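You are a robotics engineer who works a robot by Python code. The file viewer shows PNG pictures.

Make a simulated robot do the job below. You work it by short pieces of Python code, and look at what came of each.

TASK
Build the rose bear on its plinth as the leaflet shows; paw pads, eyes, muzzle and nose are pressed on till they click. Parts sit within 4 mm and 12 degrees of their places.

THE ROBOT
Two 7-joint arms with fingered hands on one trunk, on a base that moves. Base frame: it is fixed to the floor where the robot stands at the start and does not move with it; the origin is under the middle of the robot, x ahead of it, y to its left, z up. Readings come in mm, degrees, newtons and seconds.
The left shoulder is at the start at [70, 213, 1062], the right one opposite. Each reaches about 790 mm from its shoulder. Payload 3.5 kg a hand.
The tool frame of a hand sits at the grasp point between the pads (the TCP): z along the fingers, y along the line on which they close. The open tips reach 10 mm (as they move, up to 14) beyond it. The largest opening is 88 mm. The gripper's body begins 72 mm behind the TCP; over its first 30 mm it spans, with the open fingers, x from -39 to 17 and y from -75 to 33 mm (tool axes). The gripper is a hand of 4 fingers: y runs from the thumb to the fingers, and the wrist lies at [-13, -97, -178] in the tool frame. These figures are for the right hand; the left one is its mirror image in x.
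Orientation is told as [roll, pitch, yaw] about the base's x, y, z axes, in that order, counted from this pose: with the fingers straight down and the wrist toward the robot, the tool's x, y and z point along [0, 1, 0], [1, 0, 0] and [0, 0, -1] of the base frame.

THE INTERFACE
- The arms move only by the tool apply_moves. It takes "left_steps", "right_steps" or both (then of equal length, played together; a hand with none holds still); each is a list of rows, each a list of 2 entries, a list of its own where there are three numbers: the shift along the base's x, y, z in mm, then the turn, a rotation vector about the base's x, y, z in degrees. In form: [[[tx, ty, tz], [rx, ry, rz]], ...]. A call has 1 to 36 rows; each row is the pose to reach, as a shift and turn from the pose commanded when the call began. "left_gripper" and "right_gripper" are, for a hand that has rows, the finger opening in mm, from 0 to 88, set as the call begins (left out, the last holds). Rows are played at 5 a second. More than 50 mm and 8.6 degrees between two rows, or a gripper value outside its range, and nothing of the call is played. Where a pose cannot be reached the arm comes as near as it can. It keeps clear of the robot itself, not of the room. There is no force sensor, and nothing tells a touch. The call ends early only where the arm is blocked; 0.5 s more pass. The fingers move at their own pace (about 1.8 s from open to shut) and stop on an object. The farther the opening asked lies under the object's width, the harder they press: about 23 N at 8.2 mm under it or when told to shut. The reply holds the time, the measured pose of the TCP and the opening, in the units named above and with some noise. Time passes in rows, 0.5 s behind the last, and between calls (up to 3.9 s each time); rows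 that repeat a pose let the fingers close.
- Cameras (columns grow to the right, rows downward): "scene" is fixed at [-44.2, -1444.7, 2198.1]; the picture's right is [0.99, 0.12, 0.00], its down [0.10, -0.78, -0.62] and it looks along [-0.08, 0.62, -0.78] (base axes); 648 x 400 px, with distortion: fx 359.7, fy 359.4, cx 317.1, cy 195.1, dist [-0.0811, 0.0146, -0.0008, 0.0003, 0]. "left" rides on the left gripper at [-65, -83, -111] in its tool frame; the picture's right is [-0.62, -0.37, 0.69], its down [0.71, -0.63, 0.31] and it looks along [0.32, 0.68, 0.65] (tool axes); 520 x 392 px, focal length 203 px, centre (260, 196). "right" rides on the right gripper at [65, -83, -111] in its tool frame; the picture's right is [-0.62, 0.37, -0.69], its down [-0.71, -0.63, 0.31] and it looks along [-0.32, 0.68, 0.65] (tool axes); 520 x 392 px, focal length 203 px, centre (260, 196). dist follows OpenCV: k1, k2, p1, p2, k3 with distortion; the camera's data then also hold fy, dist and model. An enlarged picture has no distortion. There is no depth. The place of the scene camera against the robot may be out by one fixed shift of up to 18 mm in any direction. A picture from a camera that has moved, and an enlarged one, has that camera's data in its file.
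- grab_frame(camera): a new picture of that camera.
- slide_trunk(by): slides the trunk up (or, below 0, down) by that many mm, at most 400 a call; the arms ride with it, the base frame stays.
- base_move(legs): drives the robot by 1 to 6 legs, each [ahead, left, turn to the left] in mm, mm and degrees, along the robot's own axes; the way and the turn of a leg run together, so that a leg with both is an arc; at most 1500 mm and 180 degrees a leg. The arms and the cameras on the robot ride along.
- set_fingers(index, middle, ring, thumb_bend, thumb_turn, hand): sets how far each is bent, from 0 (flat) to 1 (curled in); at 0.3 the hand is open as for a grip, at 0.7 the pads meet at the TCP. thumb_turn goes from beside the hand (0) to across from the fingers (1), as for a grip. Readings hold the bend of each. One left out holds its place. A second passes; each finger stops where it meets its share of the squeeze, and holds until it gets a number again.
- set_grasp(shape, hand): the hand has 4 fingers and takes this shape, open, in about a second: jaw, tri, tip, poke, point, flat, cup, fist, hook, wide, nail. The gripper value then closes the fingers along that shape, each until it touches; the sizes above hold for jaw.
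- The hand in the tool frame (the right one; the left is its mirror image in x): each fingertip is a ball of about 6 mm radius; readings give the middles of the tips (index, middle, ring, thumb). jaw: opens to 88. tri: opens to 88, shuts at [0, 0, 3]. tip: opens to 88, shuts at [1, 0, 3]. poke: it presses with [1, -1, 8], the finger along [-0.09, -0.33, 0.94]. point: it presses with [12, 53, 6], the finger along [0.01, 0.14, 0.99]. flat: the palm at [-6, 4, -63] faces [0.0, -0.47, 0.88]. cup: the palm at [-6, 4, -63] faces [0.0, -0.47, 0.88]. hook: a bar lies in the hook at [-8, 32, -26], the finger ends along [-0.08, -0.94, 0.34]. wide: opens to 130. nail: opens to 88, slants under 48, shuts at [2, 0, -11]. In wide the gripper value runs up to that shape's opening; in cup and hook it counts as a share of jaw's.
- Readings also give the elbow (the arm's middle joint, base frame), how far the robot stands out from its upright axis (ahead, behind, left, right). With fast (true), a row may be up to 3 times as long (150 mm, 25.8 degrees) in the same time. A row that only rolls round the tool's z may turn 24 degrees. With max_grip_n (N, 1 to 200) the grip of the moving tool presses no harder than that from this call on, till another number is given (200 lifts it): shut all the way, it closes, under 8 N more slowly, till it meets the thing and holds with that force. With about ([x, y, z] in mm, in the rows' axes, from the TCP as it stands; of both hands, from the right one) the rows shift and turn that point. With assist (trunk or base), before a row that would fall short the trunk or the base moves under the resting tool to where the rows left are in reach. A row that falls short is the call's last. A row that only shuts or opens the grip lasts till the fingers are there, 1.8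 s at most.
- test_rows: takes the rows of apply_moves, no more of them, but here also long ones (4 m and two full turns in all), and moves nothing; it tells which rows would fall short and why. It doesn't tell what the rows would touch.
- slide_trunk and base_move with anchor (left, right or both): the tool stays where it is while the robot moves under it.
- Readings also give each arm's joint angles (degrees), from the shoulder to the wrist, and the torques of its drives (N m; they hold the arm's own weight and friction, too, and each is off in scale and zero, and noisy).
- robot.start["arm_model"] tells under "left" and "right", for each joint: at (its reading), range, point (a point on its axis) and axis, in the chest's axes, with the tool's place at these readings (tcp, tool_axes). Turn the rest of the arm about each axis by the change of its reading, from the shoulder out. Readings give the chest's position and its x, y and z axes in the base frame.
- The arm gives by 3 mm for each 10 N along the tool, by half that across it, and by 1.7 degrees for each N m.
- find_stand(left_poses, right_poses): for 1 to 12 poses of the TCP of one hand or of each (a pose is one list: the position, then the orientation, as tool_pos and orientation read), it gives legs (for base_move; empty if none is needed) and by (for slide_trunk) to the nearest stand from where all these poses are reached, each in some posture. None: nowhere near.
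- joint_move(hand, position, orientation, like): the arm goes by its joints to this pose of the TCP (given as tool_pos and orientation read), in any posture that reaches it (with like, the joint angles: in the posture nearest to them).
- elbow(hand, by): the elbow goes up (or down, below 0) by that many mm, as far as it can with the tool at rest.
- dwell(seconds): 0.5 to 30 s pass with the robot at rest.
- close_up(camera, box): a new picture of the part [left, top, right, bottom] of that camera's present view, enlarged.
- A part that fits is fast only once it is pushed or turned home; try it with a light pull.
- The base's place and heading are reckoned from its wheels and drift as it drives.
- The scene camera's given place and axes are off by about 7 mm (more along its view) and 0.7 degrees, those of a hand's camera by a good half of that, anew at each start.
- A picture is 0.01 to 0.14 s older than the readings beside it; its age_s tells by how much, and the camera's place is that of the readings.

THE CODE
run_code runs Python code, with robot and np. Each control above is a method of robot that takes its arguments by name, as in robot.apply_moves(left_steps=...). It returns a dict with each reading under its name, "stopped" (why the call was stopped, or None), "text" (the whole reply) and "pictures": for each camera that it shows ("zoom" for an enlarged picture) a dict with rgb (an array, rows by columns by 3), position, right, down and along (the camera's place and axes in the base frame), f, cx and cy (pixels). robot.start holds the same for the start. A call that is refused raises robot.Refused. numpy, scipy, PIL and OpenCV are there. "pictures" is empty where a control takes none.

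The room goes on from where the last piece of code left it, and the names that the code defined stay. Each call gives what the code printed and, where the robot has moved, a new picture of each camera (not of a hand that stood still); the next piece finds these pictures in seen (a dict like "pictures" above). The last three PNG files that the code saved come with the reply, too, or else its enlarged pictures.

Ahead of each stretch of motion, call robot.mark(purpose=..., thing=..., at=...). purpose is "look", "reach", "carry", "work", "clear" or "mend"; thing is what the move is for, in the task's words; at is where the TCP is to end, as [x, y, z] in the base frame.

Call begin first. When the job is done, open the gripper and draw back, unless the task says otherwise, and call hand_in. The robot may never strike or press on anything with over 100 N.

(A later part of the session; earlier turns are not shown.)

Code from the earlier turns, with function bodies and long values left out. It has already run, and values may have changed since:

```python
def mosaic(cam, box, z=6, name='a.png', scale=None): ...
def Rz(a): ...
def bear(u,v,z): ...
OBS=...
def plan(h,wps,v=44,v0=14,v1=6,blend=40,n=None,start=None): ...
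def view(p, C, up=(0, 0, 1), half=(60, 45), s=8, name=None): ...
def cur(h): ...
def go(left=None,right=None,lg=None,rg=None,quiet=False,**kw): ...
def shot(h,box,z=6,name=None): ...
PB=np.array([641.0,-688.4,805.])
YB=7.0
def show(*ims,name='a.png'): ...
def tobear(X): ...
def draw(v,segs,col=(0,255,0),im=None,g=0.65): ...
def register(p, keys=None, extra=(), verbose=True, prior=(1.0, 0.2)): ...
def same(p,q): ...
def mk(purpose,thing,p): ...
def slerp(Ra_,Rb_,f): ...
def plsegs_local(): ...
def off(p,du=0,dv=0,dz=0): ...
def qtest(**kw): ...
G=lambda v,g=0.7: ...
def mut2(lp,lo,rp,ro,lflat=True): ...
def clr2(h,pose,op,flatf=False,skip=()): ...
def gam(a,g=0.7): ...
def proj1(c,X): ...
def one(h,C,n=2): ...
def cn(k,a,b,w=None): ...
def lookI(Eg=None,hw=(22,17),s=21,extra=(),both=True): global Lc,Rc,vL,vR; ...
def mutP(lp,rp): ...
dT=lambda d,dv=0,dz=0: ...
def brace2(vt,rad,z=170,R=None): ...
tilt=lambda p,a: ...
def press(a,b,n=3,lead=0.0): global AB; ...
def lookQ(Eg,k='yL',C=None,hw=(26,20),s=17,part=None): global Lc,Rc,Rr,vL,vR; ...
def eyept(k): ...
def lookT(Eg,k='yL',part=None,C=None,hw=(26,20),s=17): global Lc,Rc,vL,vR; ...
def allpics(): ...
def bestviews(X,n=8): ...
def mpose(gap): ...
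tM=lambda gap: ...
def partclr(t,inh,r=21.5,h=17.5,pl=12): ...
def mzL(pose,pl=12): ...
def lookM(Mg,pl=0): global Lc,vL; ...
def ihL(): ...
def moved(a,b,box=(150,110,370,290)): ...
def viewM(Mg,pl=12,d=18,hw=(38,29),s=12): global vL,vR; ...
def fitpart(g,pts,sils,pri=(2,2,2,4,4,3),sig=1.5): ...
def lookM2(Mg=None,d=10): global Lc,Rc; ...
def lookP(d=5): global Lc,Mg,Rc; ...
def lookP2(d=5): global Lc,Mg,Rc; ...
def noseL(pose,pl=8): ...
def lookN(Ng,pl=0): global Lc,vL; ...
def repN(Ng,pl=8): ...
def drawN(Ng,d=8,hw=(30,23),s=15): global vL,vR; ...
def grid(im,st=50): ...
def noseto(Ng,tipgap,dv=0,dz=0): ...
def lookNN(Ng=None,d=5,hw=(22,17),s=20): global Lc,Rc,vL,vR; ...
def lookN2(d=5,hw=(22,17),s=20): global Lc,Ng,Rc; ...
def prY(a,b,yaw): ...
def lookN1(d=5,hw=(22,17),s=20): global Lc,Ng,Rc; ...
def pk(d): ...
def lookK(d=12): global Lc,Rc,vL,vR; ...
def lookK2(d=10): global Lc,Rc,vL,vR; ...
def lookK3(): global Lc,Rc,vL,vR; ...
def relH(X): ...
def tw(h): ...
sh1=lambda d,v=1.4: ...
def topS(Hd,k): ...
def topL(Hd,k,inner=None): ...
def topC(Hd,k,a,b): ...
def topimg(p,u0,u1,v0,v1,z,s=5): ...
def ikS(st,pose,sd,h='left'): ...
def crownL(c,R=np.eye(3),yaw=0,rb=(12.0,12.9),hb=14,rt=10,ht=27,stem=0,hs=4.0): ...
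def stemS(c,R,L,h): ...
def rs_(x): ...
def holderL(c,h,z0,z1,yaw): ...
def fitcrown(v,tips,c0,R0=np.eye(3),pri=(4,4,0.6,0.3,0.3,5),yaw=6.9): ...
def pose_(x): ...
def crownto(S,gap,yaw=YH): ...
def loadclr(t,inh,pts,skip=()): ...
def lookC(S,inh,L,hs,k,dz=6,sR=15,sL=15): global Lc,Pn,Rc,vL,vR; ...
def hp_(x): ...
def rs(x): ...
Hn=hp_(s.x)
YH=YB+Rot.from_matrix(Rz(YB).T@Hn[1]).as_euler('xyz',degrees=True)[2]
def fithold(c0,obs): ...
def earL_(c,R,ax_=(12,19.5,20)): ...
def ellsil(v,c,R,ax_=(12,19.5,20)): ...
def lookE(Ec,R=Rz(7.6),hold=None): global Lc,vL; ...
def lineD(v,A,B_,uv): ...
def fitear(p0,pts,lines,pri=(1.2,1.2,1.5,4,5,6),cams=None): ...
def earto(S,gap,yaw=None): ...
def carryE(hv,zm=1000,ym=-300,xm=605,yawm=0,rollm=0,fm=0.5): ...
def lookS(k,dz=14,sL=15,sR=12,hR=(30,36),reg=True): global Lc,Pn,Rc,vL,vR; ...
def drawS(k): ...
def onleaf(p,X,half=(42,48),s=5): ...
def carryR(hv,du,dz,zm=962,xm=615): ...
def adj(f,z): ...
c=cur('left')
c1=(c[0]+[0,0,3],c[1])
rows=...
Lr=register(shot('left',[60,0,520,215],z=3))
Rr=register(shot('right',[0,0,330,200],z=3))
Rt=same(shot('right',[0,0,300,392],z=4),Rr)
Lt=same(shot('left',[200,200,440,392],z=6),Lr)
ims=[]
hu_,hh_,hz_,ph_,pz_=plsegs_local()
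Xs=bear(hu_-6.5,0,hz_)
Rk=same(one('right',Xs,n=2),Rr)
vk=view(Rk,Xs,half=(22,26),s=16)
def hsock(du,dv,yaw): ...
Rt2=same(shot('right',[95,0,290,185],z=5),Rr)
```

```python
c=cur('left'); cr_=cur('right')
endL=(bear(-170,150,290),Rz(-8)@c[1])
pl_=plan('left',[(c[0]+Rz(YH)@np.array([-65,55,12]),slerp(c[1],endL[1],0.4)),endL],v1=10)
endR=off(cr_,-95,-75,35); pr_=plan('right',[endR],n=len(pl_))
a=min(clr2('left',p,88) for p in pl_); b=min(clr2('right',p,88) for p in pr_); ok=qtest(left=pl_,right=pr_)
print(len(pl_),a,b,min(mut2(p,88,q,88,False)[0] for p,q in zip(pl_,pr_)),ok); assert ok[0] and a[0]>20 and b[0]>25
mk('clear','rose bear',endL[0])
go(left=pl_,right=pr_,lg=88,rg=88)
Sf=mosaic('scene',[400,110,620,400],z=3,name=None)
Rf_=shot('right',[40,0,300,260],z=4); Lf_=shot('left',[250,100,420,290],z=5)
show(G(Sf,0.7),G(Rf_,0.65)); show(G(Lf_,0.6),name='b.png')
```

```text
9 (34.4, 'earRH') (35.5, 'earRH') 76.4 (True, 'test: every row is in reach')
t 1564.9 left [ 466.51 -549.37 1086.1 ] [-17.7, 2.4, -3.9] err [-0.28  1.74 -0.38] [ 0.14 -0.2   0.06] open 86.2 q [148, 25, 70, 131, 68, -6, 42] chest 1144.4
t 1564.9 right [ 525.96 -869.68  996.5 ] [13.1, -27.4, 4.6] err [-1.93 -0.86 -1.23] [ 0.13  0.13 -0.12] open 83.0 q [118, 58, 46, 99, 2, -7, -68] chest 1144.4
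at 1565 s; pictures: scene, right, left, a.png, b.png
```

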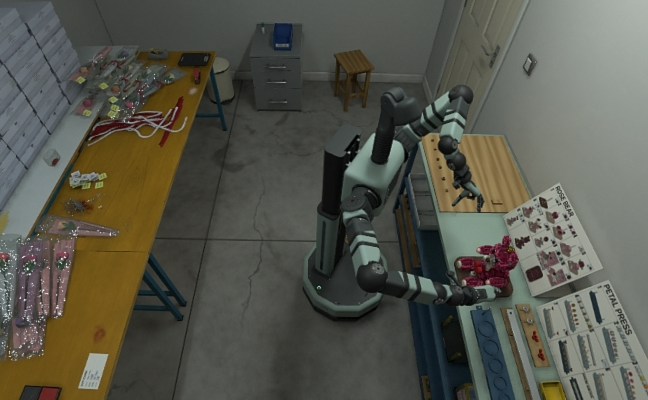

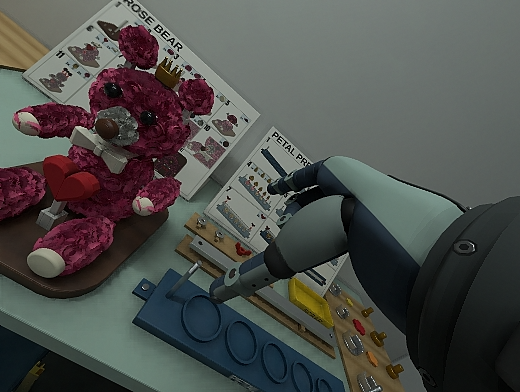

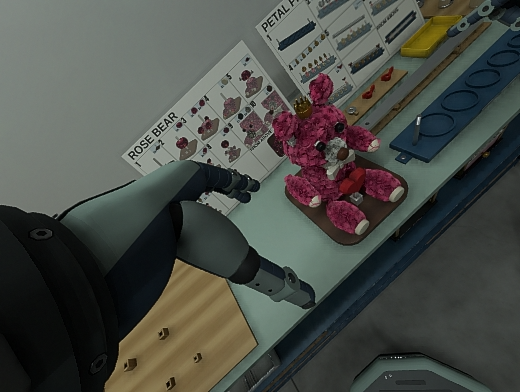

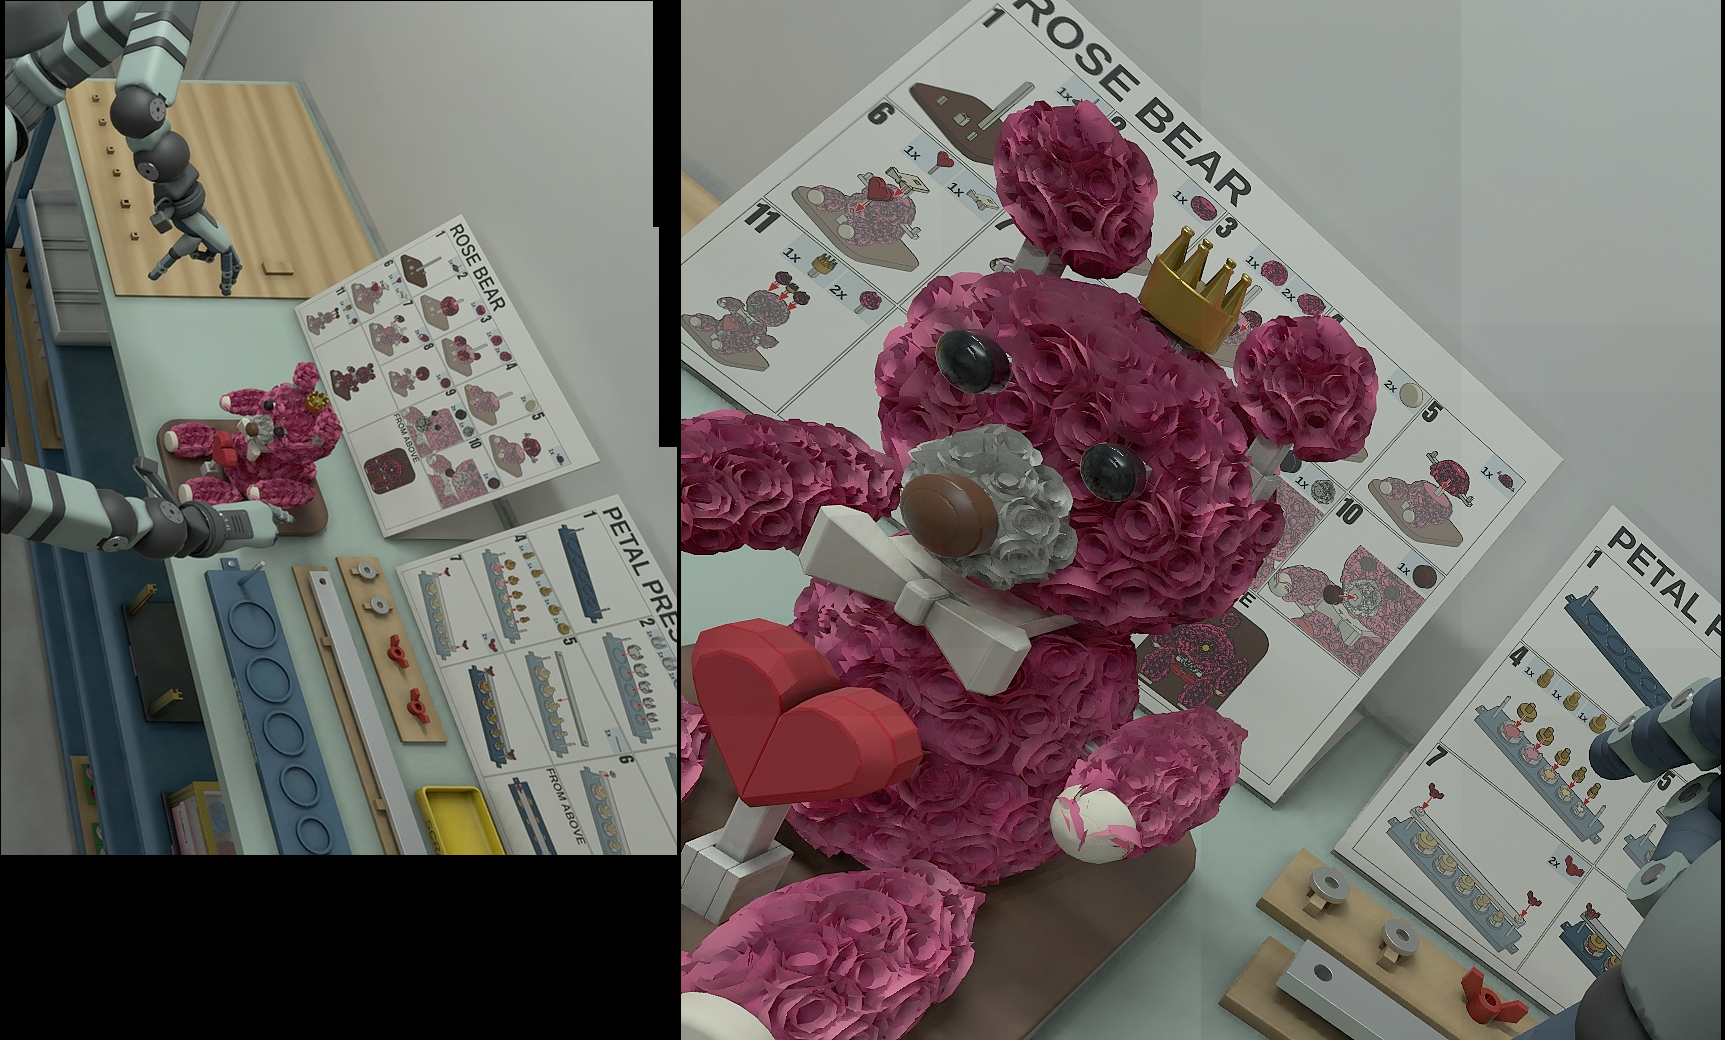

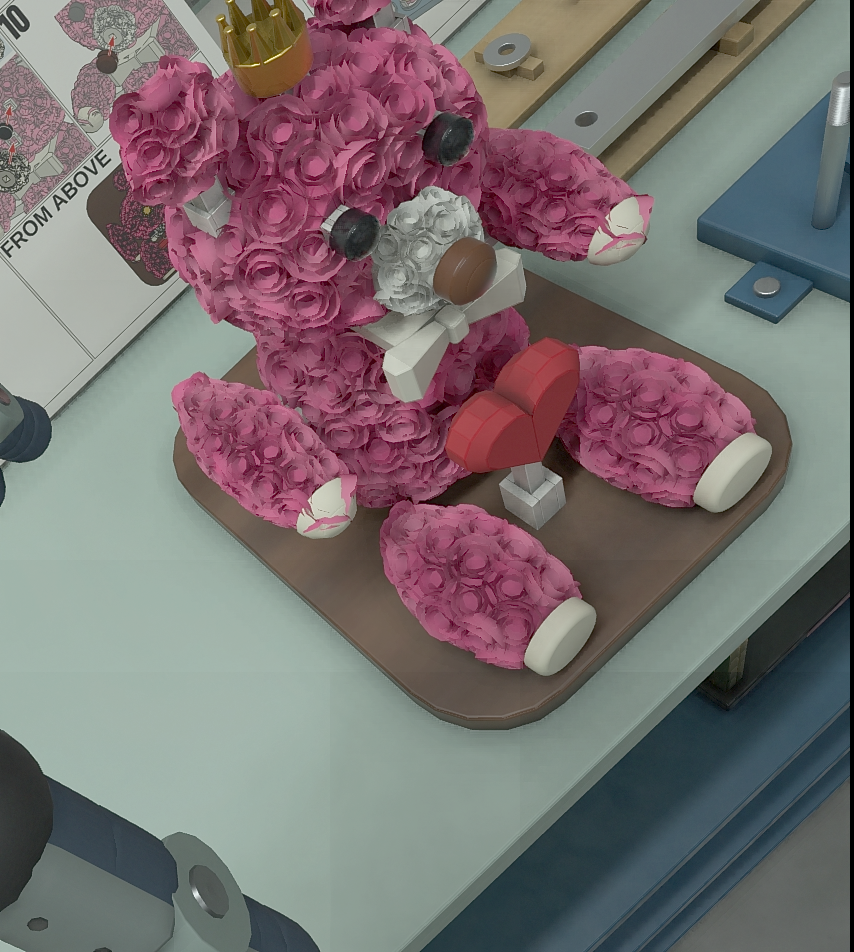

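Request:
hand_in()

```text
Handed in.
```

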